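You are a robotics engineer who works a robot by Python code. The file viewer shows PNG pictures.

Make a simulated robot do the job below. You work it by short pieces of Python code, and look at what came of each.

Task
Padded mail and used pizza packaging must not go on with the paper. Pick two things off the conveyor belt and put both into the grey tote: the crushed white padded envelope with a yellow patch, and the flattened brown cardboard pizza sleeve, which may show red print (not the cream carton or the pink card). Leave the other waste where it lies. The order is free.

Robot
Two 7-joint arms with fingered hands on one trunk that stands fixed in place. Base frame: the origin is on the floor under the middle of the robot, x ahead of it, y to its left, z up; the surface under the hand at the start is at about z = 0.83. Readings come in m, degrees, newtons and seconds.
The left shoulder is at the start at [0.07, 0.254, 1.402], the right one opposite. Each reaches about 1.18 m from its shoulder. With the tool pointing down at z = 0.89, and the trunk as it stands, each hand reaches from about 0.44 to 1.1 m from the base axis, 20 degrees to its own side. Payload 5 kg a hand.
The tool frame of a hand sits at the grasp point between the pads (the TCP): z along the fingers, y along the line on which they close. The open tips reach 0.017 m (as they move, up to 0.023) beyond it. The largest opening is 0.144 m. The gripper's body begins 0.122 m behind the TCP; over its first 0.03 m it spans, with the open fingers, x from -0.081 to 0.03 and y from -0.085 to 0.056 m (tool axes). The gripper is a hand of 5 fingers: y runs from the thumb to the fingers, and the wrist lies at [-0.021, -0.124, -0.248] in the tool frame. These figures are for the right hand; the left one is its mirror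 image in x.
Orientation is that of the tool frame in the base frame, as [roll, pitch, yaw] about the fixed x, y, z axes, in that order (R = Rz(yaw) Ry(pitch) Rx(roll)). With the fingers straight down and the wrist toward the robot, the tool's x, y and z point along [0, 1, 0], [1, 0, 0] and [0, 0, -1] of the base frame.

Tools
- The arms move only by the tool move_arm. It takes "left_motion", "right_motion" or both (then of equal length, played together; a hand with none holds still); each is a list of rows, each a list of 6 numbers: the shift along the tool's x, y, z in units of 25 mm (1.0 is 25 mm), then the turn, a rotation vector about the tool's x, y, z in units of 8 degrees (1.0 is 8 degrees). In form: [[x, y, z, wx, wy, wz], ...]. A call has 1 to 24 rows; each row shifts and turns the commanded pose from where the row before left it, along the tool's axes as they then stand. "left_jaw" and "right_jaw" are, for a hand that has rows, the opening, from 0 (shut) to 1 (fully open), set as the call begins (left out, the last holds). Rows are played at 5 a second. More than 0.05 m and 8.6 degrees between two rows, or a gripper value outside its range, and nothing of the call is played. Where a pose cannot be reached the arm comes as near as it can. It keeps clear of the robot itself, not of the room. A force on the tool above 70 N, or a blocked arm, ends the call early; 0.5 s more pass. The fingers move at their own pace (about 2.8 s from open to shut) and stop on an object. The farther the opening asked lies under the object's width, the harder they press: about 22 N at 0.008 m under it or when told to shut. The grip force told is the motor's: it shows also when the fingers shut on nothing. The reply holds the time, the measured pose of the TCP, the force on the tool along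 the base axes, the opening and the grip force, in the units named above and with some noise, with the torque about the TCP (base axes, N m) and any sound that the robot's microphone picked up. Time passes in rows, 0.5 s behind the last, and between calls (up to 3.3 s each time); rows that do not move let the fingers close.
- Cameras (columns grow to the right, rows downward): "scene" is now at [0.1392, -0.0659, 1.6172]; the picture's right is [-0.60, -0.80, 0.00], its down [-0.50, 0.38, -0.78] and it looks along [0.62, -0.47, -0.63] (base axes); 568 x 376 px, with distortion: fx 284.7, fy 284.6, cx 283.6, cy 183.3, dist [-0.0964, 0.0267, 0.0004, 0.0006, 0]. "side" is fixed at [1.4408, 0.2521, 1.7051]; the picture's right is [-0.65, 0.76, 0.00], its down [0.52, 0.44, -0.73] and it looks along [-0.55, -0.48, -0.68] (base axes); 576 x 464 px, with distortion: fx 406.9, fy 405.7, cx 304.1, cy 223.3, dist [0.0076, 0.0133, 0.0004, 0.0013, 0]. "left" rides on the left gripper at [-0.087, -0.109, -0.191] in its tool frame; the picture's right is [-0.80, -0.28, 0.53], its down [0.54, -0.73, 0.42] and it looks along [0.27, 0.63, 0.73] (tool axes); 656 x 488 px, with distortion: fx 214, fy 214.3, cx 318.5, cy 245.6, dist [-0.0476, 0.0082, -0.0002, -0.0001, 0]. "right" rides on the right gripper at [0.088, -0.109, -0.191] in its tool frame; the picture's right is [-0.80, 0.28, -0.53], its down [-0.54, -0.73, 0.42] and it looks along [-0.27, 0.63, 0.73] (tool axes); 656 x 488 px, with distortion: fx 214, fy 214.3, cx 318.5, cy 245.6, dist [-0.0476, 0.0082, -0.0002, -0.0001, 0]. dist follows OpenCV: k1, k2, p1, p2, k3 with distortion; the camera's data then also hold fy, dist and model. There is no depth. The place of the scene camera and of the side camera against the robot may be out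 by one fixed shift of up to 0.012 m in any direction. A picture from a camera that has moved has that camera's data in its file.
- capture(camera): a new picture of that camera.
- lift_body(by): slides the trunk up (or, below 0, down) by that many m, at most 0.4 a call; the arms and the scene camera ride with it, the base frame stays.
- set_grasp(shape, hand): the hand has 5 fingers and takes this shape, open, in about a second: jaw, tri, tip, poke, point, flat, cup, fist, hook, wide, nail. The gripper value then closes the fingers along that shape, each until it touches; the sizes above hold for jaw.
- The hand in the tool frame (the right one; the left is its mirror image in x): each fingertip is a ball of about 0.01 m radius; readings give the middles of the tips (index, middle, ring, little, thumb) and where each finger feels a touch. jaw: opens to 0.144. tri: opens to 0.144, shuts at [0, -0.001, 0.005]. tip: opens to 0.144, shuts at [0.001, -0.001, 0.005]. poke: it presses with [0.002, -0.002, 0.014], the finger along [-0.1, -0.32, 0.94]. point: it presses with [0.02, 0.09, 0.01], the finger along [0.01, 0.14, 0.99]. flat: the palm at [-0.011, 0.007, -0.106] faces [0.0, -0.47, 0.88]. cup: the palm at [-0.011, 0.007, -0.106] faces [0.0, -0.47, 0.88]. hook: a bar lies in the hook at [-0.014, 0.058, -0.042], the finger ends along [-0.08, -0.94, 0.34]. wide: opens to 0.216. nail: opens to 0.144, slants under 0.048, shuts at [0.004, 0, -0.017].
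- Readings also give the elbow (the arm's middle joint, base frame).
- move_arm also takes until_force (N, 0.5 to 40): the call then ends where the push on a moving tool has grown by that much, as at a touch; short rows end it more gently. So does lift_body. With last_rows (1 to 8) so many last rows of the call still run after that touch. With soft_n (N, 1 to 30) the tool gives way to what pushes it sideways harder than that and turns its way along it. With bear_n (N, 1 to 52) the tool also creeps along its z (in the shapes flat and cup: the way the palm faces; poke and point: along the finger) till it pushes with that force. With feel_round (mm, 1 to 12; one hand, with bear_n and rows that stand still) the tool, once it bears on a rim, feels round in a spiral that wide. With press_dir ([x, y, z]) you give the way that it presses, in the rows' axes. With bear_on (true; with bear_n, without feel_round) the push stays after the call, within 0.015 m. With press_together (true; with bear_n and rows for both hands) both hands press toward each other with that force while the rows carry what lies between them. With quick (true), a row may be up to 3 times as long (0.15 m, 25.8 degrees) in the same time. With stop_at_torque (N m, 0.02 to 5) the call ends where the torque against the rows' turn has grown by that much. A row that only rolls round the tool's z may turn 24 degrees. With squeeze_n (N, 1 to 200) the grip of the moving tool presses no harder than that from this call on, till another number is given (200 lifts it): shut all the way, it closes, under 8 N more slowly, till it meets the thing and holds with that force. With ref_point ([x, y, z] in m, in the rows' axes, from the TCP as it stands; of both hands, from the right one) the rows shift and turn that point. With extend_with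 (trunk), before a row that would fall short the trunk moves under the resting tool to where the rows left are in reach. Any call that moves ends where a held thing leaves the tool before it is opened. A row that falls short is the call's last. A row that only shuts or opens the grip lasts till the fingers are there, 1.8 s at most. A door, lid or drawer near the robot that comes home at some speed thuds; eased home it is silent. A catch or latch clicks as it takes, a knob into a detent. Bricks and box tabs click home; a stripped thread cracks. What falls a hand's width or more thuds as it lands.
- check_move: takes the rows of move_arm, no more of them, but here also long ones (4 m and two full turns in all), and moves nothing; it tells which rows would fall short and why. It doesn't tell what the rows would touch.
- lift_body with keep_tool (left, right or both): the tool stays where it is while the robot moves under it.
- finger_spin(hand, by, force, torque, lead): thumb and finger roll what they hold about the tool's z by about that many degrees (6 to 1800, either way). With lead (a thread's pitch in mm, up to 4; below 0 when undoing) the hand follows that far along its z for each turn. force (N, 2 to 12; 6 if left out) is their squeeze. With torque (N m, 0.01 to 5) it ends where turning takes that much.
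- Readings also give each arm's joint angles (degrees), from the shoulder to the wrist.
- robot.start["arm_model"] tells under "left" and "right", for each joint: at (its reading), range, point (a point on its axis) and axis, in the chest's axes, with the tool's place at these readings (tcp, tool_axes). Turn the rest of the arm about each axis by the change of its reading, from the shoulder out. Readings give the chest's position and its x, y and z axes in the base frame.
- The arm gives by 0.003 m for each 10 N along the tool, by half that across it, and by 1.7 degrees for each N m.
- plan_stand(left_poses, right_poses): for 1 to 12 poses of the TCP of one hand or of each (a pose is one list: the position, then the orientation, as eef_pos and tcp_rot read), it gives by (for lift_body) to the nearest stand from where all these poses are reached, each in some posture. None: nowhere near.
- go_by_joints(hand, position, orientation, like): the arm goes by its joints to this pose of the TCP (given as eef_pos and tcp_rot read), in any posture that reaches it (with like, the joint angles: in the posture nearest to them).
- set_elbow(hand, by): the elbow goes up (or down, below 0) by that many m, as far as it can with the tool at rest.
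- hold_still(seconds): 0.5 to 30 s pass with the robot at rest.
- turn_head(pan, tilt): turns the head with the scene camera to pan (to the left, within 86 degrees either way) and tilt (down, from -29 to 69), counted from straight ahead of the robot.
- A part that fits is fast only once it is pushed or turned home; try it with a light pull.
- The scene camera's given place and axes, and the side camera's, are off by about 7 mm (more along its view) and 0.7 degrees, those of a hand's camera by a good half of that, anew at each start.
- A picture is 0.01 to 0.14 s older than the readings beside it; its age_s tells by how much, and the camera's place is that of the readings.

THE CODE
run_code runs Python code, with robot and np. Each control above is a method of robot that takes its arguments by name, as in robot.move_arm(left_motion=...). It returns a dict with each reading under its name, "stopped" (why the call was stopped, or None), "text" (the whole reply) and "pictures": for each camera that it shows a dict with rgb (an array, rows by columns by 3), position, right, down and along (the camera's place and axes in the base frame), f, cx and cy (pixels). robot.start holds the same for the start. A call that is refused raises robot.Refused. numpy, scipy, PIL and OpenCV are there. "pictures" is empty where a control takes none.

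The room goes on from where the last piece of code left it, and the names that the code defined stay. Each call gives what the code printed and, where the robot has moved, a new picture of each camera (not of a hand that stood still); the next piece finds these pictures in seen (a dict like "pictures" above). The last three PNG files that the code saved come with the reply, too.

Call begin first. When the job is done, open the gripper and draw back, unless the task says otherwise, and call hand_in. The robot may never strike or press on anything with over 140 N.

Request:
begin()

```text
The code runs in /workdir/runs/start0.
clock: 0.0
left_eef_pos: [0.83, -0.0819, 1.2568]
left_tcp_rot: [-180.0, -0.2, 89.9]
left_ft_force: [-0.3, -0.3, 0.0]
left_ft_torque: [0.02, 0.0, -0.01]
left_gripper_width: 0.1435
left_grasp_force: 0.0
left_shape: jaw
left_fingertips: [[-0.0098, 0.0816, 0.0045], [0.0158, 0.0811, 0.0067], [0.0392, 0.0828, 0.0001], [0.0609, 0.0805, -0.0263], [-0.0008, -0.0828, 0.0026]]
left_joint angles: [63.1, -5.0, -34.8, 85.5, 11.4, -109.3, 37.6]
left_elbow: [0.4966, 0.1938, 1.2199]
right_eef_pos: [0.528, -0.6465, 1.2595]
right_tcp_rot: [-179.9, -0.1, 90.0]
right_ft_force: [-0.2, 0.4, 0.1]
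right_ft_torque: [0.03, 0.0, 0.02]
right_gripper_width: 0.1439
right_grasp_force: 0.0
right_shape: jaw
right_fingertips: [[0.0084, 0.0807, 0.0057], [-0.0155, 0.0826, 0.0059], [-0.0385, 0.0829, 0.0005], [-0.0611, 0.0804, -0.0254], [0.0004, -0.0833, 0.0031]]
right_joint angles: [1.6, 147.1, -41.2, 116.4, 9.9, 16.9, 119.7]
right_elbow: [0.0851, -0.5248, 1.7844]
trunk travel left (down, up): [-0.5, 0.44]
chest position: [0.0068, -0.0044, 1.4016]
chest axes: [[1.0, 0.0004, -0.005], [-0.0004, 1.0, 0.0029], [0.005, -0.0029, 1.0]]
head pan, tilt: [-37.1, 38.6]
at 0 s; pictures: scene, right, left, side
```

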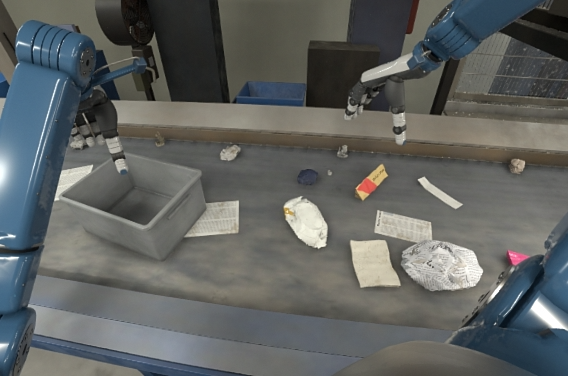

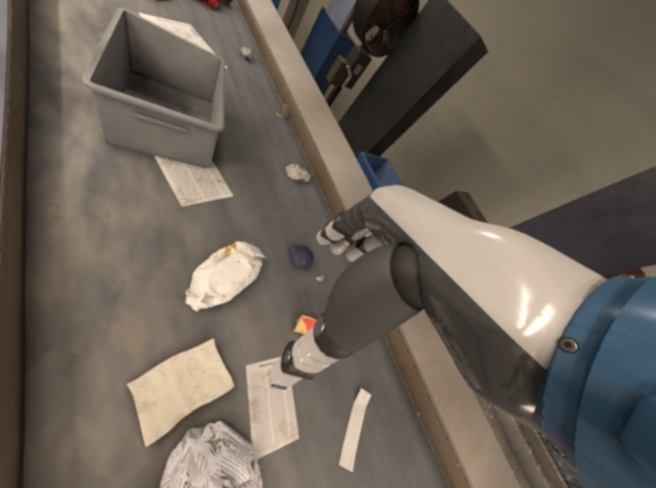

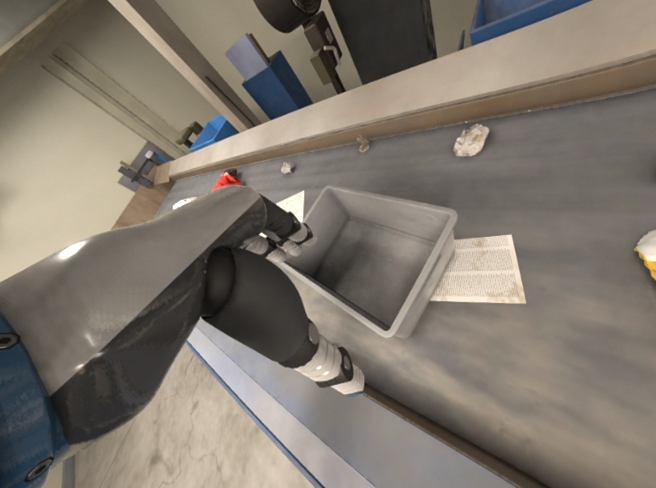

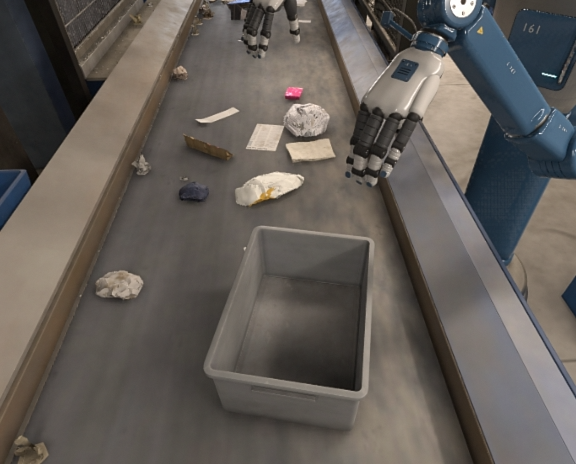

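```python
import cv2, numpy as np
from PIL import Image
print(robot.start.keys())
P=robot.start['pictures']
for k,v in P.items():
    print(k,{a:(b if a!='rgb' else b.shape) for a,b in v.items()})
def crop(p,box,s,name):
    x0,y0,x1,y1=box
    im=Image.fromarray(p['rgb'][y0:y1,x0:x1]).resize(((x1-x0)*s,(y1-y0)*s),Image.BICUBIC); im.save(name)
crop(P['scene'],(260,140,500,310),5,'a.png')
crop(P['side'],(150,80,350,230),6,'b.png')
crop(P['right'],(110,210,390,488),4,'c.png')
print(robot.start['arm_model'])
```

```text
dict_keys(['stopped', 'text', 'clock', 'left_eef_pos', 'left_tcp_rot', 'left_ft_force', 'left_ft_torque', 'left_gripper_width', 'left_grasp_force', 'left_shape', 'left_fingertips', 'left_joint angles', 'left_elbow', 'right_eef_pos', 'right_tcp_rot', 'right_ft_force', 'right_ft_torque', 'right_gripper_width', 'right_grasp_force', 'right_shape', 'right_fingertips', 'right_joint angles', 'right_elbow', 'trunk travel left (down, up)', 'chest position', 'chest axes', 'head pan, tilt', 'pictures', 'arm_model'])
scene {'position': array([ 0.1392, -0.0659,  1.6172]), 'right': array([-6.025e-01, -7.981e-01,  7.000e-04]), 'down': array([-0.5022,  0.3784, -0.7776]), 'along': array([ 0.6203, -0.4689, -0.6288]), 'f': 284.7, 'cx': 283.6, 'cy': 183.3, 'fy': 284.6, 'dist': array([-0.0964,  0.0267,  0.0004,  0.0006,  0.    ]), 'model': 'radial', 'age_s': 0.043, 'rgb': (376, 568, 3)}
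right {'position': array([ 0.4184, -0.5587,  1.4528]), 'right': array([ 0.2846, -0.7964,  0.5336]), 'down': array([-0.725 , -0.5429, -0.4238]), 'along': array([ 0.6272, -0.2662, -0.7319]), 'f': 214.0, 'cx': 318.5, 'cy': 245.6, 'fy': 214.3, 'dist': array([-0.0476,  0.0082, -0.0002, -0.0001,  0.    ]), 'model': 'radial', 'age_s': 0.035, 'rgb': (488, 656, 3)}
left {'position': array([ 0.7211, -0.1693,  1.448 ]), 'right': array([-0.2836, -0.7956, -0.5353]), 'down': array([-0.7256,  0.543 , -0.4226]), 'along': array([ 0.6269,  0.2685, -0.7314]), 'f': 214.0, 'cx': 318.5, 'cy': 245.6, 'fy': 214.3, 'dist': array([-0.0476,  0.0082, -0.0002, -0.0001,  0.    ]), 'model': 'radial', 'age_s': 0.026, 'rgb': (488, 656, 3)}
side {'position': array([1.4408, 0.2521, 1.7051]), 'right': array([-0.6523,  0.7579,  0.    ]), 'down': array([ 0.5167,  0.4447, -0.7316]), 'along': array([-0.5545, -0.4772, -0.6817]), 'f': 406.9, 'cx': 304.1, 'cy': 223.3, 'fy': 405.7, 'dist': array([0.0076, 0.0133, 0.0004, 0.0013, 0.    ]), 'model': 'radial', 'age_s': 0.019, 'rgb': (464, 576, 3)}
{'left': {'at': [63.06, -4.97, -34.82, 85.55, 11.35, -109.32, 37.56], 'range': [[-66.0, 170.0], [-23.0, 147.0], [-147.0, 147.0], [2.0, 144.0], [-164.0, 164.0], [-115.0, 115.0], [-172.0, 172.0]], 'point': [[0.063, 0.1757, 0.0003], [0.063, 0.2577, 0.0], [0.188, 0.2454, -0.0627], [0.4911, 0.1966, -0.1824], [0.5757, 0.116, -0.1005], [0.6908, -0.0519, 0.1112], [0.7243, -0.0521, 0.0676]], 'axis': [[0.0, -1.0, 0.0029], [0.4486, 0.0025, 0.8937], [-0.8904, 0.088, 0.4467], [-0.3198, -0.8192, -0.4761], [-0.3921, 0.5718, -0.7206], [-0.4833, -0.7946, -0.3675], [-0.6089, 0.0034, 0.7933]], 'slides': [False, False, False, False, False, False, False], 'tcp': [0.8173, -0.0743, -0.1358], 'tool_axes': [[-0.0003, 1.0, -0.0046], [1.0, 0.0004, 0.0089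], [0.0089, -0.0046, -1.0]]}, 'right': {'at': [1.61, 147.08, -41.18, 116.37, 9.89, 16.9, 119.73], 'range': [[-66.0, 170.0], [-23.0, 147.0], [-147.0, 147.0], [2.0, 144.0], [-164.0, 164.0], [-115.0, 115.0], [-172.0, 172.0]], 'point': [[0.063, -0.1677, 0.0012], [0.063, -0.2497, 0.0015], [0.0591, -0.3257, 0.1195], [0.0769, -0.5224, 0.3832], [0.1843, -0.5834, 0.3119], [0.389, -0.6586, 0.1151], [0.4225, -0.6588, 0.0715]], 'axis': [[0.0, -1.0, 0.0029], [-0.9995, -0.0001, -0.0331], [-0.0278, -0.541, 0.8405], [0.6445, 0.6331, 0.4288], [0.697, -0.2558, -0.6699], [0.6889, 0.4981, 0.5266], [0.609, -0.0038, -0.7932]], 'slides': [False, False, False, False, False, False, False], 'tcp': [0.5156, -0.6384, -0.1321], 'tool_axes': [[0.0004, 1.0, -0.0046], [1.0, -0.0003, 0.009], [0.009, -0.0046, -0.9999]]}}
at 0 s; pictures: a.png, b.png, c.png
```

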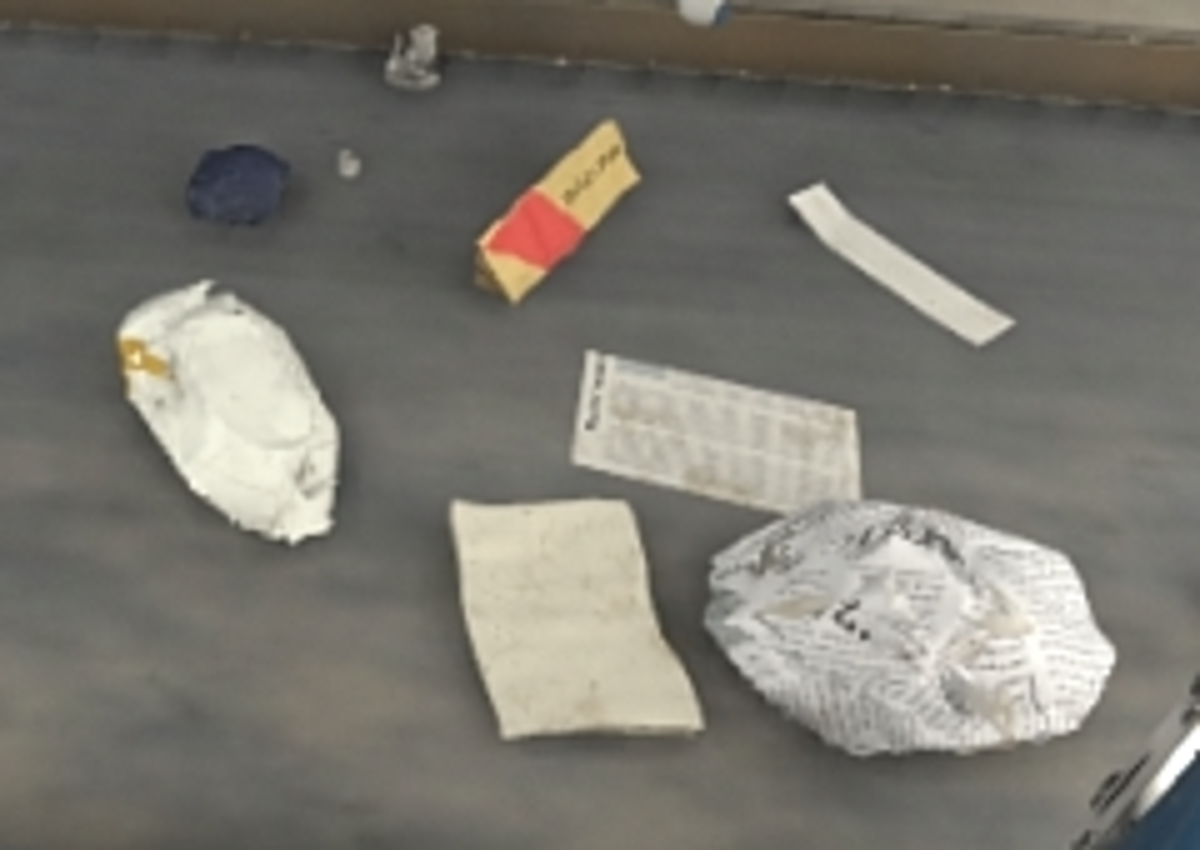

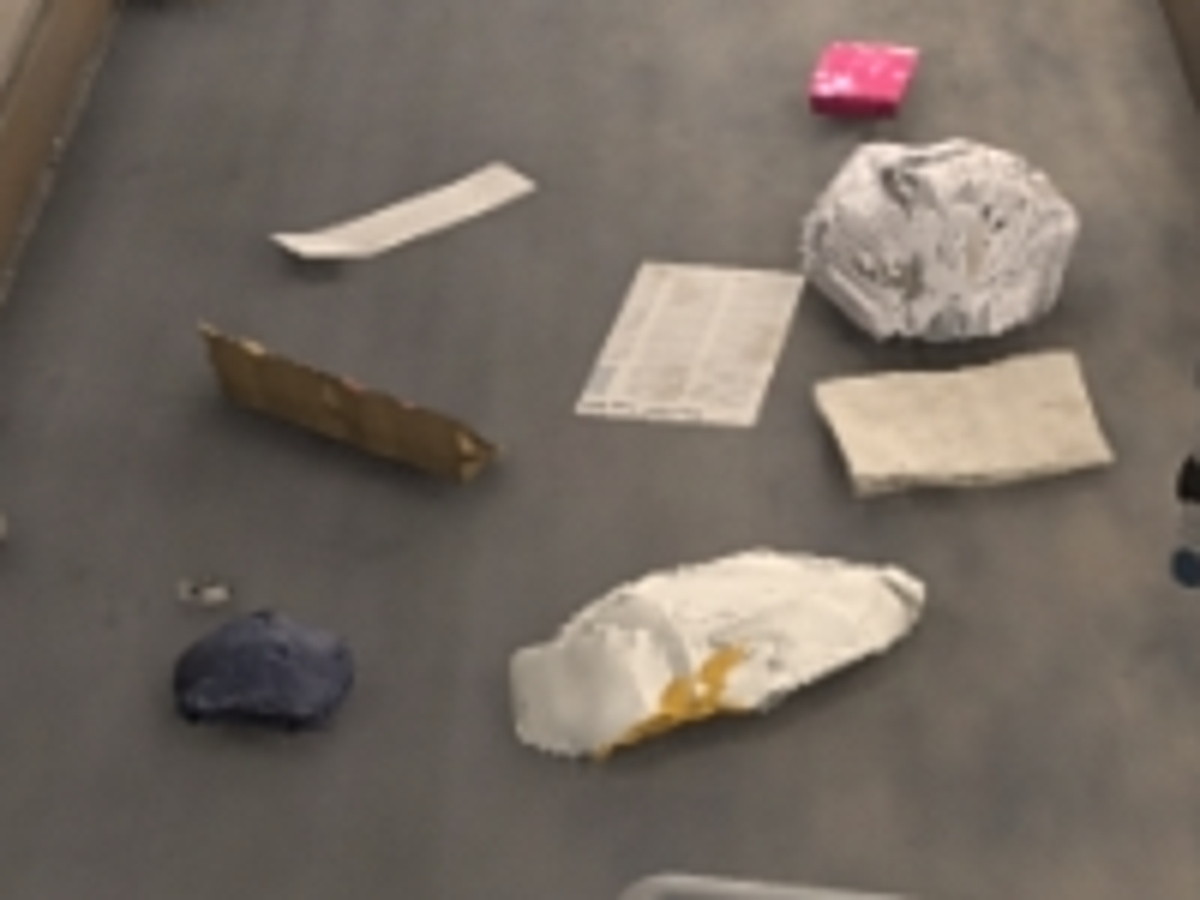

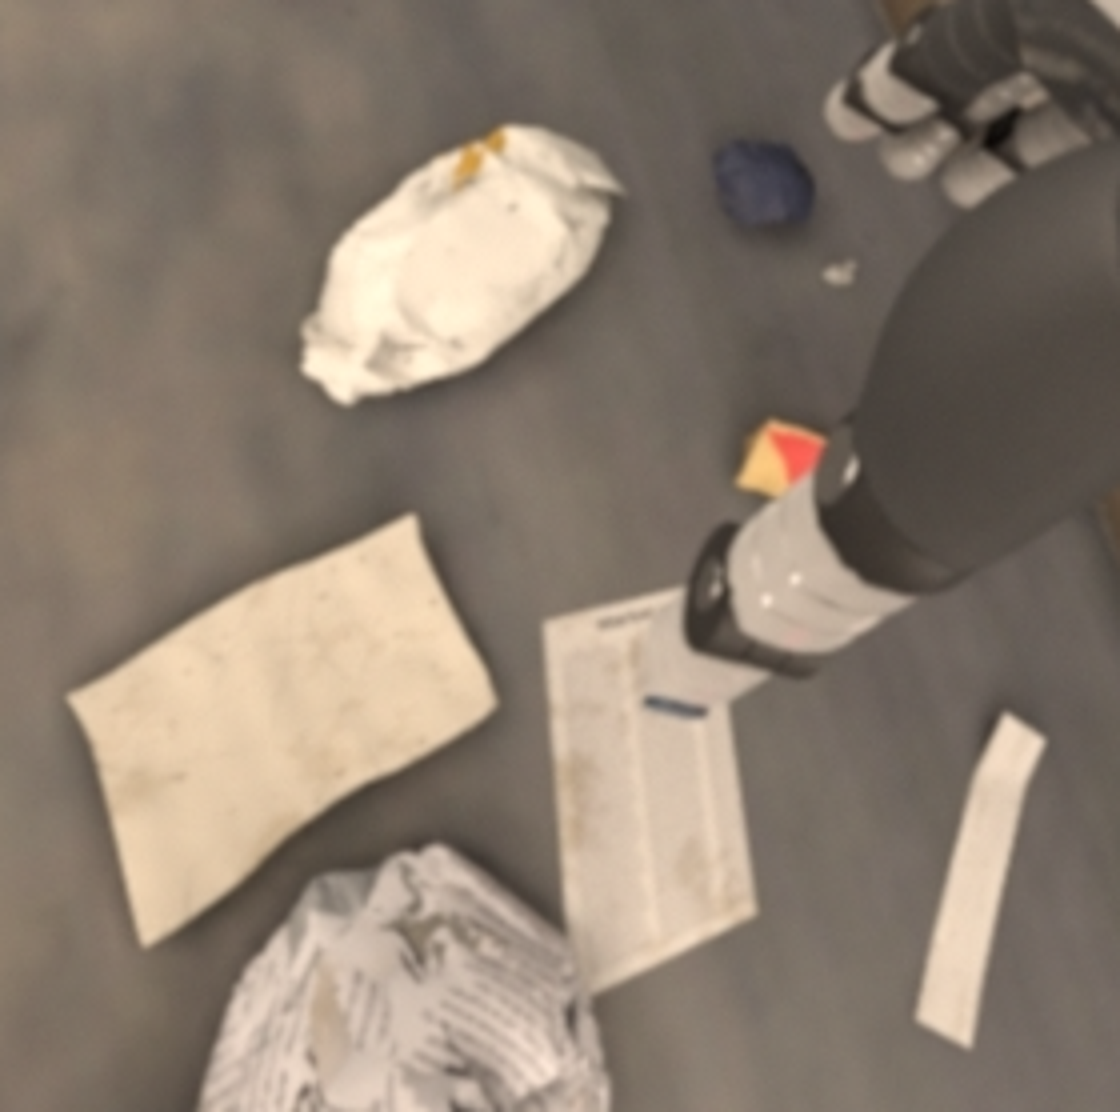

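```python
from scipy.spatial.transform import Rotation as Rot
def K(p): return np.array([[p['f'],0,p['cx']],[0,p.get('fy',p['f']),p['cy']],[0,0,1]])
def Rc(p): return np.array([p['right'],p['down'],p['along']]).T
def ray(p,u,v):
    q=cv2.undistortPointsIter(np.array([[[u,v]]],float),K(p),np.array(p['dist'],float),None,None,(3,50,1e-9))[0,0]
    d=Rc(p)@np.array([q[0],q[1],1]); return np.array(p['position']),d/np.linalg.norm(d)
def onz(p,u,v,z):
    o,d=ray(p,u,v); return o+d*(z-o[2])/d[2]
def proj(p,X):
    X=np.atleast_2d(np.array(X,float)); c=(X-p['position'])@Rc(p)
    return cv2.projectPoints(c,np.zeros(3),np.zeros(3),K(p),np.array(p['dist'],float))[0][:,0]
def tri(*obs):
    A=np.zeros((3,3));b=np.zeros(3);rs=[]
    for p,u,v in obs:
        o,d=ray(p,u,v);M=np.eye(3)-np.outer(d,d);A+=M;b+=M@o;rs.append((M,o))
    X=np.linalg.solve(A,b); return X.round(4),[round(float(np.linalg.norm(M@(X-o))),4) for M,o in rs]
np.set_printoptions(precision=4,suppress=True)
S,D,Rr,L=P['scene'],P['side'],P['right'],P['left']
def a(u,v): return (S,260+u/5-.5,140+v/5-.5)
def b(u,v): return (D,150+u/6-.5,80+v/6-.5)
def c(u,v): return (Rr,110+u/4-.5,210+v/4-.5)
print('paper c1',tri(a(587,350),b(577,413),c(690,585)) , tri(a(587,350),b(577,413)))
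print('paper c2',tri(a(571,461),b(754,425),c(545,625)))
print('paper c3',tri(a(855,411),b(643,263),c(757,912)))
print('strip',tri(a(1015,323),b(500,162),c(970,1048)),tri(a(980,346),b(537,186),c(918,1020)))
print('cream',tri(a(452,501),b(858,495),c(414,514)),tri(a(503,738),b(1113,460),c(68,697)))
print('sleeve ridge far',tri(a(611,120),b(203,325)))
print('sleeve ridge near',tri(a(477,243),b(462,432),c(772,421)))
print('sleeve near corner',tri(a(514,303),b(500,450),c(738,486)))
print('sleeve near corner2',tri(a(476,283),b(468,481)))
print('sleeve far base',onz(*a(641,178),0.83),onz(*b(225,400),0.83))
print('env tip',tri(a(295,543),b(922,585),c(340,403)))
print('env tip2',tri(a(212,281),b(515,655),c(625,192)))
print('env yellow',tri(a(150,362),b(725,665),c(467,165)))
print('tote', tri((S,201,172),(D,258,227),(L,458,211)), tri((S,150,229),(D,374,239),(L,394,336)), tri((S,61,198),(D,367,397)), tri((S,124,152),(D,205,369),(L,328,185)))
```

```text
paper c1 (array([ 0.5456, -0.8153,  0.839 ]), [0.0182, 0.0095, 0.0163]) (array([ 0.5501, -0.827 ,  0.8371]), [0.0112, 0.0112])
paper c2 (array([ 0.4827, -0.7239,  0.8372]), [0.0127, 0.0083, 0.0066])
paper c3 (array([ 0.3815, -0.9302,  0.8381]), [0.0158, 0.0092, 0.0077])
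strip (array([ 0.3494, -1.117 ,  0.8428]), [0.018, 0.0102, 0.0087]) (array([ 0.355 , -1.0703,  0.841 ]), [0.0176, 0.0102, 0.0083])
cream (array([ 0.5055, -0.6171,  0.8456]), [0.0164, 0.0124, 0.0055]) (array([ 0.3665, -0.5176,  0.8392]), [0.0103, 0.0068, 0.0063])
sleeve ridge far (array([ 0.6917, -1.019 ,  0.8944]), [0.0128, 0.0128])
sleeve ridge near (array([ 0.6557, -0.8045,  0.8831]), [0.0143, 0.0088, 0.007])
sleeve near corner (array([ 0.6166, -0.8155,  0.8429]), [0.0126, 0.0062, 0.0095])
sleeve near corner2 (array([ 0.6545, -0.8138,  0.8419]), [0.01, 0.01])
sleeve far base [ 0.6745 -1.0734  0.83  ] [ 0.6909 -1.0058  0.83  ]
env tip (array([ 0.5479, -0.5313,  0.832 ]), [0.0094, 0.0088, 0.0092])
env tip2 (array([ 0.7699, -0.63  ,  0.8607]), [0.0093, 0.0043, 0.0075])
env yellow (array([ 0.7128, -0.5226,  0.877 ]), [0.011, 0.0062, 0.0075])
tote (array([ 0.9605, -0.3167,  1.0125]), [0.0033, 0.0049, 0.0027]) (array([ 0.8056, -0.0802,  1.0057]), [0.0045, 0.0073, 0.003]) (array([1.1349, 0.1296, 1.0041]), [0.0021, 0.0021]) (array([ 1.2857, -0.118 ,  1.0117]), [0.0039, 0.001, 0.0031])
at 0 s; pictures: none, as the robot has not moved
```

```python
state=dict(robot.start)
def upd(r):
    for k,v in r.items():
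        if k!='pictures': state[k]=v
    return r
def pose(h):
    return np.array(state[h+'_eef_pos'],float), Rot.from_euler('xyz',state[h+'_tcp_rot'],degrees=True)
def E(r,p,y): return Rot.from_euler('xyz',[r,p,y],degrees=True)
def rows_between(p0,R0,p1,R1,step=0.03,astep=6.0,n=None):
    p0=np.array(p0,float);p1=np.array(p1,float)
    rv=(R0.inv()*R1).as_rotvec()
    if n is None: n=int(max(1,np.ceil(np.linalg.norm(p1-p0)/step),np.ceil(np.degrees(np.linalg.norm(rv))/astep)))
    rows=[];R=R0
    for i in range(n):
        d=R.inv().apply((p1-p0)/n)
        rows.append(list(d/0.025)+list(np.degrees(rv/n)/8)); R=R*Rot.from_rotvec(rv/n)
    return [[float(x) for x in r] for r in rows]
def brief(r,h):
    print('t',r.get('clock'),'stop',r['stopped'],h,r[h+'_eef_pos'],r[h+'_tcp_rot'],'F',r[h+'_ft_force'],'w',r[h+'_gripper_width'],'g',r[h+'_grasp_force'],'elb',r[h+'_elbow'],'q',r[h+'_joint angles'])
def goto(h,p,R=None,step=0.03,astep=6.0,jaw=None,**kw):
    p0,R0=pose(h)
    if R is None: R=R0
    rows=rows_between(p0,R0,p,R,step,astep)
    for i in range(0,len(rows),24):
        args={h+'_motion':rows[i:i+24]}
        if jaw is not None: args[h+'_jaw']=jaw
        r=upd(robot.move_arm(**args,**kw)); brief(r,h)
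        if r['stopped']: break
    return r
def check(h,*wps):
    p0,R0=pose(h);rows=[]
    for p,R in wps:
        rows+=rows_between(p0,R0,p,R,0.1,20);p0,R0=p,R
    r=robot.check_move(**{h+'_motion':rows});print(r['text']);return r
check('left',([0.70,0.35,1.27],E(180,0,90)))
check('right',([0.60,-0.95,1.10],E(180,0,90)),([0.665,-0.91,0.86],E(180,0,100)))
check('right',([0.66,-0.57,1.10],E(180,0,156)),([0.66,-0.57,0.86],E(180,0,156)))
check('right',([0.66,-0.57,1.15],E(180,0,130)),([1.03,-0.11,1.15],E(180,0,122)),([1.03,-0.11,0.92],E(180,0,122)))
```

```text
every row is in reach
left fingertips at the last pose, as now bent (base frame): [[0.778, 0.343, 1.265], [0.779, 0.368, 1.264], [0.78, 0.391, 1.27], [0.777, 0.413, 1.296], [0.614, 0.351, 1.267]]
every row is in reach
right fingertips at the last pose, as now bent (base frame): [[0.743, -0.885, 0.859], [0.748, -0.91, 0.858], [0.753, -0.932, 0.864], [0.754, -0.955, 0.89], [0.583, -0.923, 0.86]]
every row is in reach
right fingertips at the last pose, as now bent (base frame): [[0.684, -0.491, 0.858], [0.708, -0.5, 0.857], [0.729, -0.509, 0.863], [0.748, -0.52, 0.889], [0.626, -0.644, 0.86]]
right hand would fall short: row 8, 9, 10, 11, 12 (row 8: joint 1, 2 at its end (1 is at the shoulder); short by 0.074 m and 1.0 degrees; another posture of the arm reaches the last pose; with extend_with the robot looks for a place from which the rows are in reach)
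right fingertips at the last pose, as now bent (base frame): [[1.093, -0.058, 0.918], [1.108, -0.079, 0.917], [1.121, -0.098, 0.923], [1.13, -0.118, 0.949], [0.959, -0.153, 0.92]]
at 0 s; pictures: scene, side
```

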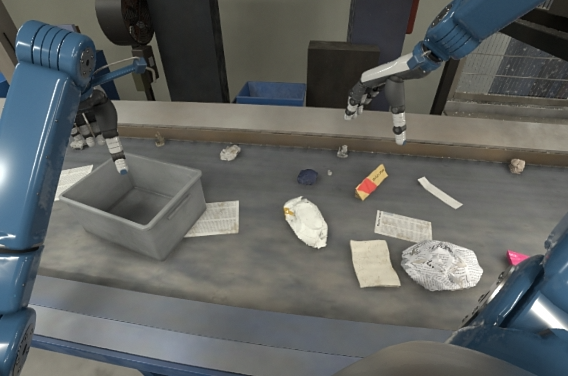

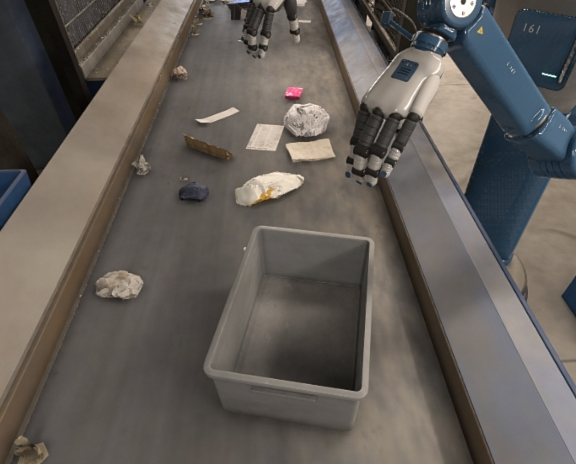

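```python
AM=robot.start['arm_model']
def fk(h,q,chest=None):
    m=AM[h];pts=[np.array(p,float) for p in m['point']];axs=[np.array(x,float)/np.linalg.norm(x) for x in m['axis']]
    T=np.eye(4);out=[]
    for i in range(7):
        out.append(T[:3,:3]@pts[i]+T[:3,3])
        R=Rot.from_rotvec(axs[i]*np.radians(q[i]-m['at'][i])).as_matrix()
        Ti=np.eye(4);Ti[:3,:3]=R;Ti[:3,3]=pts[i]-R@pts[i];T=T@Ti
    tcp=T[:3,:3]@np.array(m['tcp'])+T[:3,3];Rt=T[:3,:3]@np.array(m['tool_axes']).T
    C=np.array(state['chest axes']).T;c0=np.array(state['chest position']) if chest is None else chest
    return C@tcp+c0,Rot.from_matrix(C@Rt),np.array([C@o+c0 for o in out])
print(fk('right',state['right_joint angles']))
ims=[]
for pan,tilt in [(30,25),(-75,25)]:
    upd(robot.turn_head(pan=pan,tilt=tilt))
    r=robot.capture(camera='scene');ims.append(r['pictures']['scene']['rgb'])
Image.fromarray(np.hstack(ims)).save('a.png')
upd(robot.turn_head(pan=-45,tilt=40));
```

```text
(array([ 0.5217, -0.6421,  1.2649]), Rotation.from_matrix(array([[-0.0003,  1.    ,  0.0033],
                            [ 1.    ,  0.0003, -0.0019],
                            [-0.0019,  0.0033, -1.    ]])), array([[ 0.0699, -0.1721,  1.402 ],
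       [ 0.0699, -0.2541,  1.4021],
       [ 0.0666, -0.3304,  1.5199],
       [ 0.0859, -0.5278,  1.783 ],
       [ 0.1929, -0.5885,  1.7109],
       [ 0.3965, -0.6631,  1.5127],
       [ 0.4297, -0.6631,  1.4689]]))
at 5 s; pictures: scene, side, a.png
```

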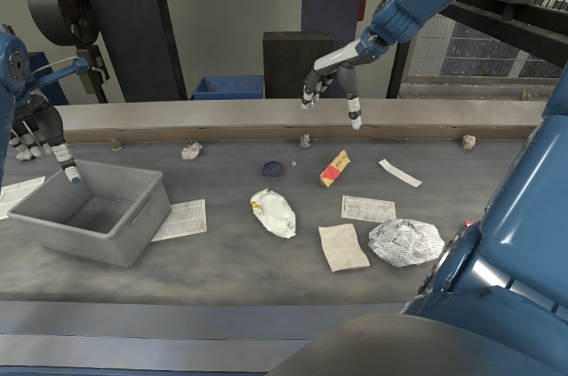

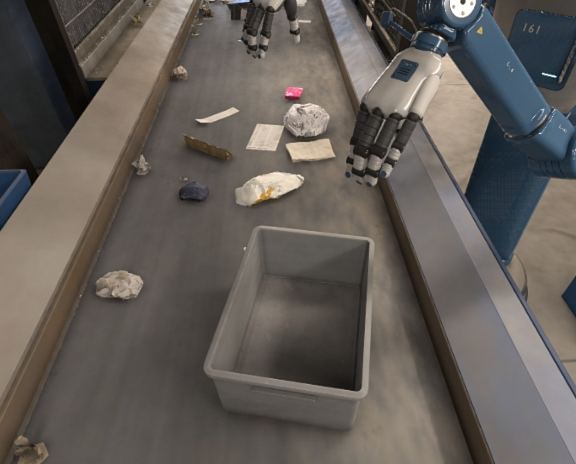

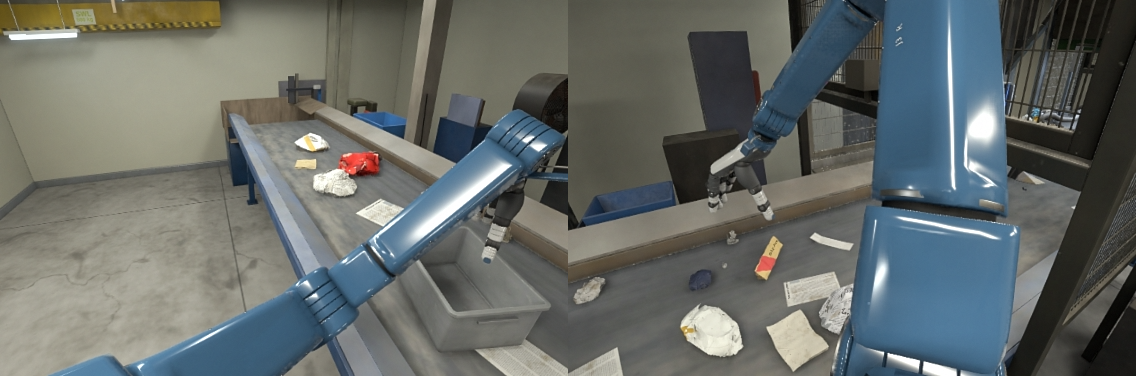

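```python
goto('left',[0.68,0.38,1.27],E(180,0,90))
from scipy.optimize import least_squares
def iks(h,p,R,n=40,seed=0,chest=None):
    rng=np.random.default_rng(seed);lo,hi=np.array(AM[h]['range']).T;sol=[]
    for i in range(n):
        q0=lo+(hi-lo)*rng.uniform(.1,.9,7)
        def f(q):
            pp,RR,_=fk(h,q,chest)
            return np.r_[(pp-p)*100,(R.inv()*RR).as_rotvec()*30,0.05*((q-(lo+hi)/2)/((hi-lo)/2))**3]
        s=least_squares(f,q0,bounds=(lo,hi),max_nfev=60)
        if np.linalg.norm(s.fun[:6])<0.1 and not any(np.abs(s.x-x).max()<15 for x in sol): sol.append(s.x)
    return sol
for name,p,R in [('sleeve',[0.665,-0.91,0.86],E(180,0,100)),('env',[0.66,-0.57,0.86],E(180,0,156)),('tote',[1.03,-0.11,1.12],E(180,0,122)),('tote low',[1.03,-0.11,0.92],E(180,0,122))]:
    print(name)
    for q in iks('right',np.array(p),R,n=14): print(q.round(0),fk('right',q)[2][3])
```

```text
t 9.9 stop None left [0.6764, 0.3803, 1.2708] [-180.0, -0.2, 89.9] F [-0.3, 0.3, 0.4] w 0.1436 g 0.0 elb [0.281, 0.6564, 1.2923] q [55.5, 61.9, -30.5, 119.8, 62.1, -95.2, 40.4]
sleeve
[ 60.  60. -97.  19. -21.  51. 102.] [ 0.293  -0.6398  1.269 ]
[ 63.  43. 108.  19. -43. -67. -90.] [ 0.3479 -0.5931  1.247 ]
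[ 58.  42.  91.  19. -24. -69. -87.] [ 0.3425 -0.5915  1.2342]
[ 47.  58. -39.  19. -72.  57. 108.] [ 0.2837 -0.6339  1.2399]
[  45.   48.   24.   19. -132.   67.  106.] [ 0.3028 -0.61    1.2139]
[  69.   58. -141.   19. -161.  -51.  -86.] [ 0.3108 -0.6338  1.2835]
[ 44.  50.  10.  19.  61. -65. -73.] [ 0.2958 -0.616   1.217 ]
[ 50.  59. -54.  19. 121. -55. -73.] [ 0.2841 -0.6369  1.2478]
[ 45.  56. -24.  19. -86.  59. 109.] [ 0.2851 -0.6294  1.2314]
env
[  69.   69. -101.   71.  -43.   50.   90.] [ 0.2553 -0.674   1.3271]
[  88.   10.  130.   71.  -82.  -84. -152.] [ 0.5221 -0.3622  1.368 ]
[  79.    5.  115.   71.  -67.  -95. -149.] [ 0.5204 -0.3194  1.3007]
[ 25.  59. -28.  71. -81.  71. 103.] [ 0.2051 -0.6418  1.1832]
[ 85.   8. 125.  71. 104.  88.  29.] [ 0.5237 -0.3441  1.3439]
[ 19.  47.  -6.  71.  83. -84. -77.] [ 0.2071 -0.5931  1.114 ]
[ 34.  64. -47.  71. -69.  63. 100.] [ 0.2146 -0.6621  1.2318]
tote
[  99.   11. -128.   40.  -45.   40.  163.] [ 0.5293 -0.3157  1.4562]
[ 99. -19. 126.  40. -89. -53. -60.] [ 0.5165 -0.1228  1.4514]
[  76.   12.  -53.   40. -117.   63.  167.] [ 0.5238 -0.3173  1.3152]
[ 79.  13. -64.  40.  72. -60. -11.] [ 0.5252 -0.328   1.3334]
tote low
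[  78.    3. -115.   16.  -48.   38.  147.] [ 0.5234 -0.2445  1.2913]
[ 77. -11. 107.  16. -75. -46. -52.] [ 0.5194 -0.1965  1.2883]
[  70.    2.  -48.   16. -116.   47.  149.] [ 0.5157 -0.2403  1.2639]
[ 70.   2. -45.  16.  61. -47. -31.] [ 0.5154 -0.2394  1.263 ]
[ 73.   4. -75.  16. -90.  43. 150.] [ 0.5188 -0.2461  1.274 ]
at 10 s; pictures: scene, left, side
```

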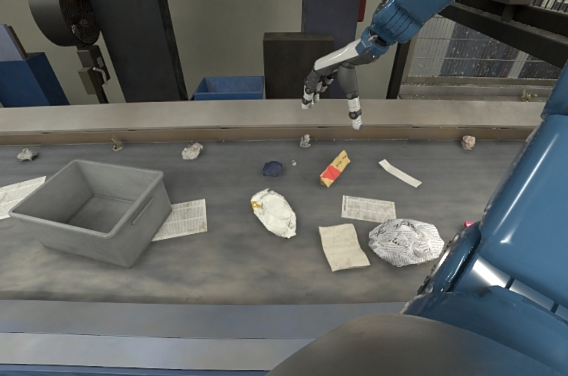

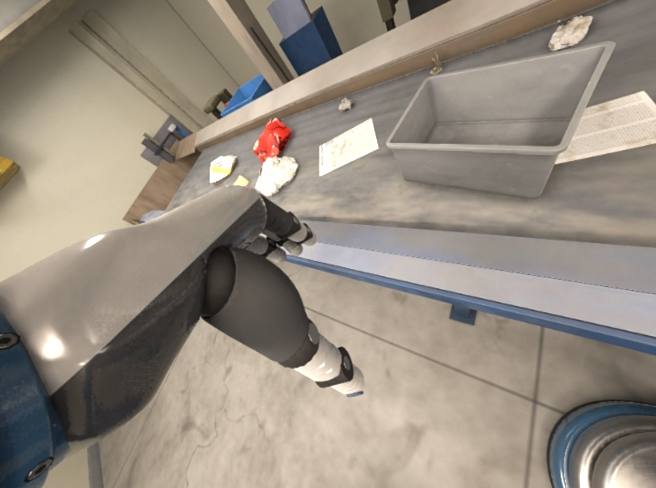

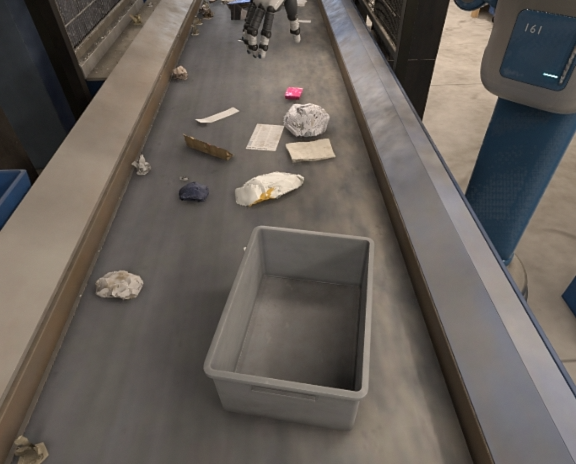

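```python
print('fence',onz(D,412,130,0),onz(D,400,60,0.85))
S2=seen['scene']
r=goto('right',[0.56,-0.93,1.12],E(180,0,90))
```

```text
fence [-1.3665 -1.0052  0.    ] [-0.5766 -0.8012  0.85  ]
t 12.7 stop None right [0.5612, -0.928, 1.1189] [-179.9, -0.2, 90.0] F [0.5, -0.4, 0.4] w 0.1439 g 0.0 elb [0.1555, -0.6822, 1.5736] q [-18.2, 116.2, -33.3, 68.4, 2.4, 36.2, 109.8]
at 13 s; pictures: scene, right, side
```

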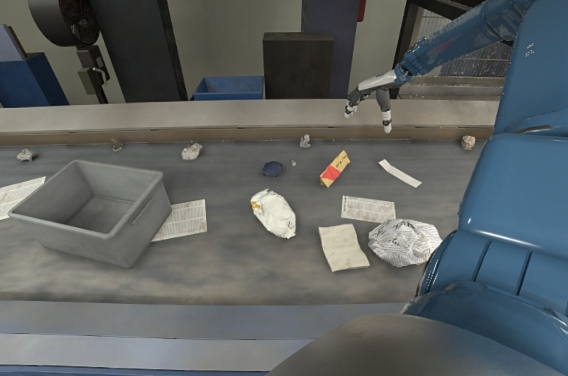

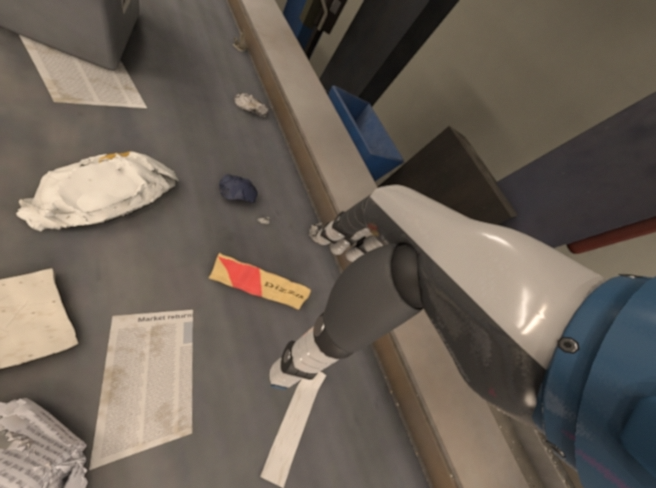

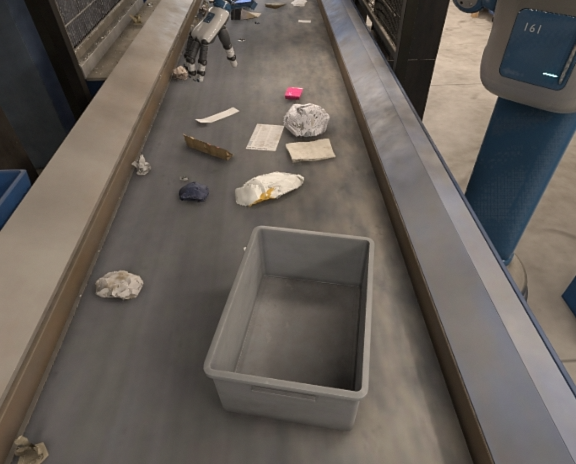

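```python
V={}; V['r0']=Rr; V['r1']=seen['right']
r=upd(robot.set_elbow(hand='right',by=-0.22)); brief(r,'right'); print(r['text'][:300])
crop(V['r1'],(180,220,340,340),7,'a.png')
check('right',([0.68,-0.92,1.0],E(180,0,90)))
```

```text
t 18.4 stop None right [0.5624, -0.9294, 1.1202] [179.7, 0.0, 90.0] F [0.2, -0.3, -0.5] w 0.1438 g 0.1 elb [0.0656, -0.7211, 1.4116] q [66.9, 95.5, -74.4, 68.7, -64.9, 51.4, 145.1]
clock: 18.4
left_eef_pos: [0.6764, 0.3807, 1.2704]
left_tcp_rot: [-180.0, -0.2, 89.9]
left_ft_force: [0.0, -0.1, -1.3]
left_ft_torque: [0.02, 0.05, -0.05]
left_gripper_width: 0.1436
left_grasp_force: 0.1
left_shape: jaw
left_fingertips: [[-0.0098, 0.0816, 0.0045], [0.0158, 0.0811, 0.0067], [0.0392, 
every row is in reach
right fingertips at the last pose, as now bent (base frame): [[0.758, -0.912, 0.995], [0.759, -0.937, 0.994], [0.76, -0.96, 1.0], [0.757, -0.982, 1.027], [0.594, -0.921, 0.998]]
at 18 s; pictures: scene, side, a.png
```

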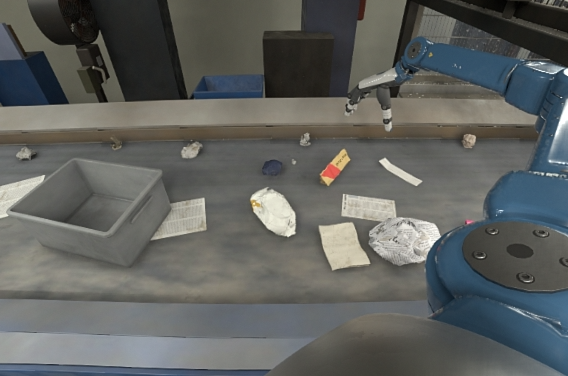

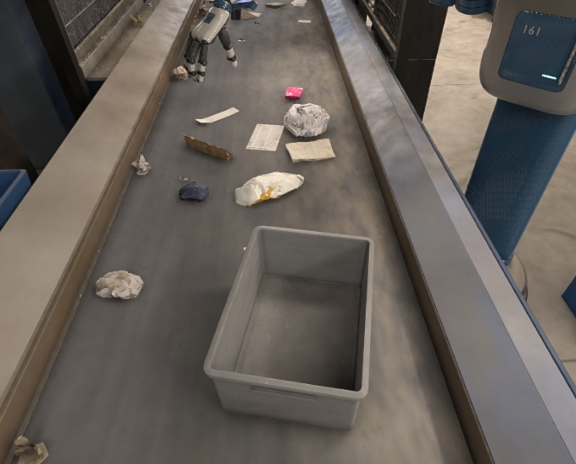

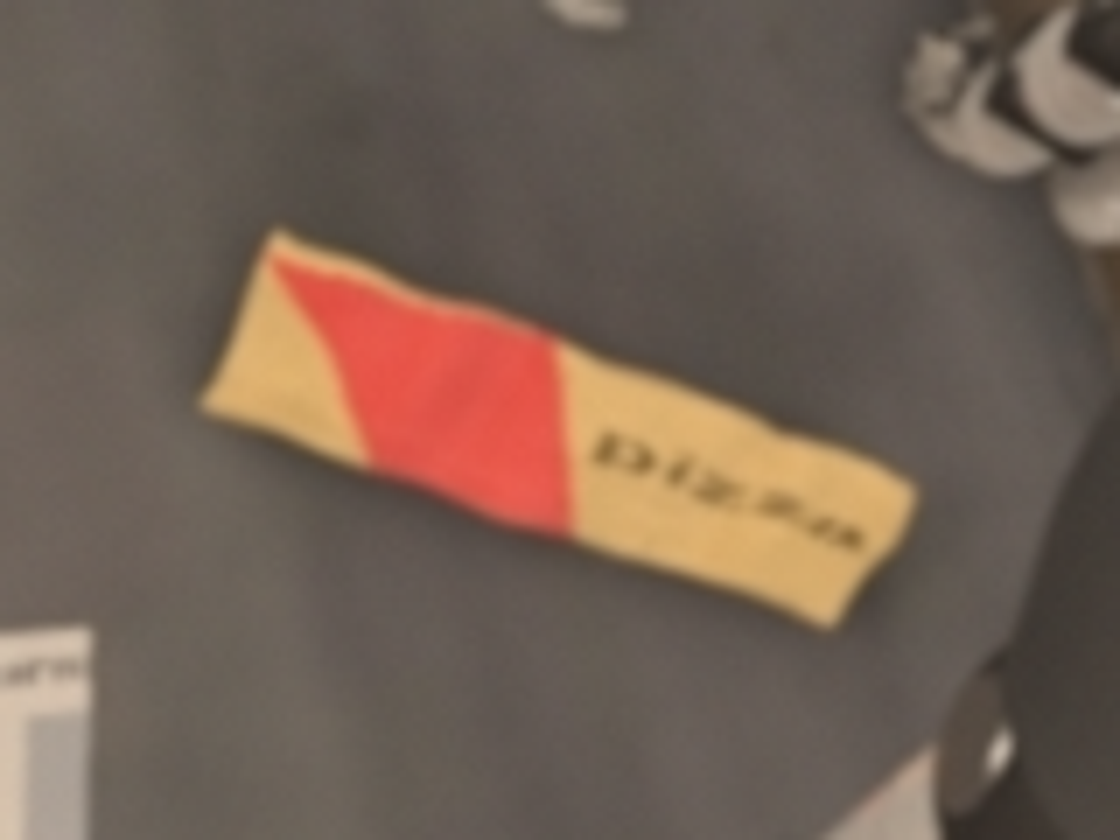

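```python
r=goto('right',[0.62,-0.95,0.98],E(180,0,90))
V['r2']=robot.capture(camera='right')['pictures']['right']
r=goto('right',[0.76,-0.84,0.98],E(180,0,80))
V['r3']=robot.capture(camera='right')['pictures']['right']
Image.fromarray(V['r2']['rgb']).resize((1312,976),Image.BICUBIC).save('a.png')
Image.fromarray(V['r3']['rgb']).resize((1312,976),Image.BICUBIC).save('b.png')
```

```text
t 20.2 stop None right [0.6184, -0.9504, 0.9777] [-179.6, -0.2, 90.0] F [-0.6, -0.5, 0.5] w 0.1438 g 0.0 elb [0.1667, -0.7093, 1.3544] q [58.6, 80.9, -77.6, 48.9, -52.6, 44.7, 130.7]
t 22.7 stop None right [0.757, -0.8403, 0.9816] [179.6, 0.3, 80.1] F [-0.2, -0.9, 0.9] w 0.1438 g 0.0 elb [0.2344, -0.6902, 1.3474] q [71.4, 73.0, -87.3, 58.0, -81.3, 37.0, 171.2]
at 23 s; pictures: scene, right, side, a.png, b.png
```

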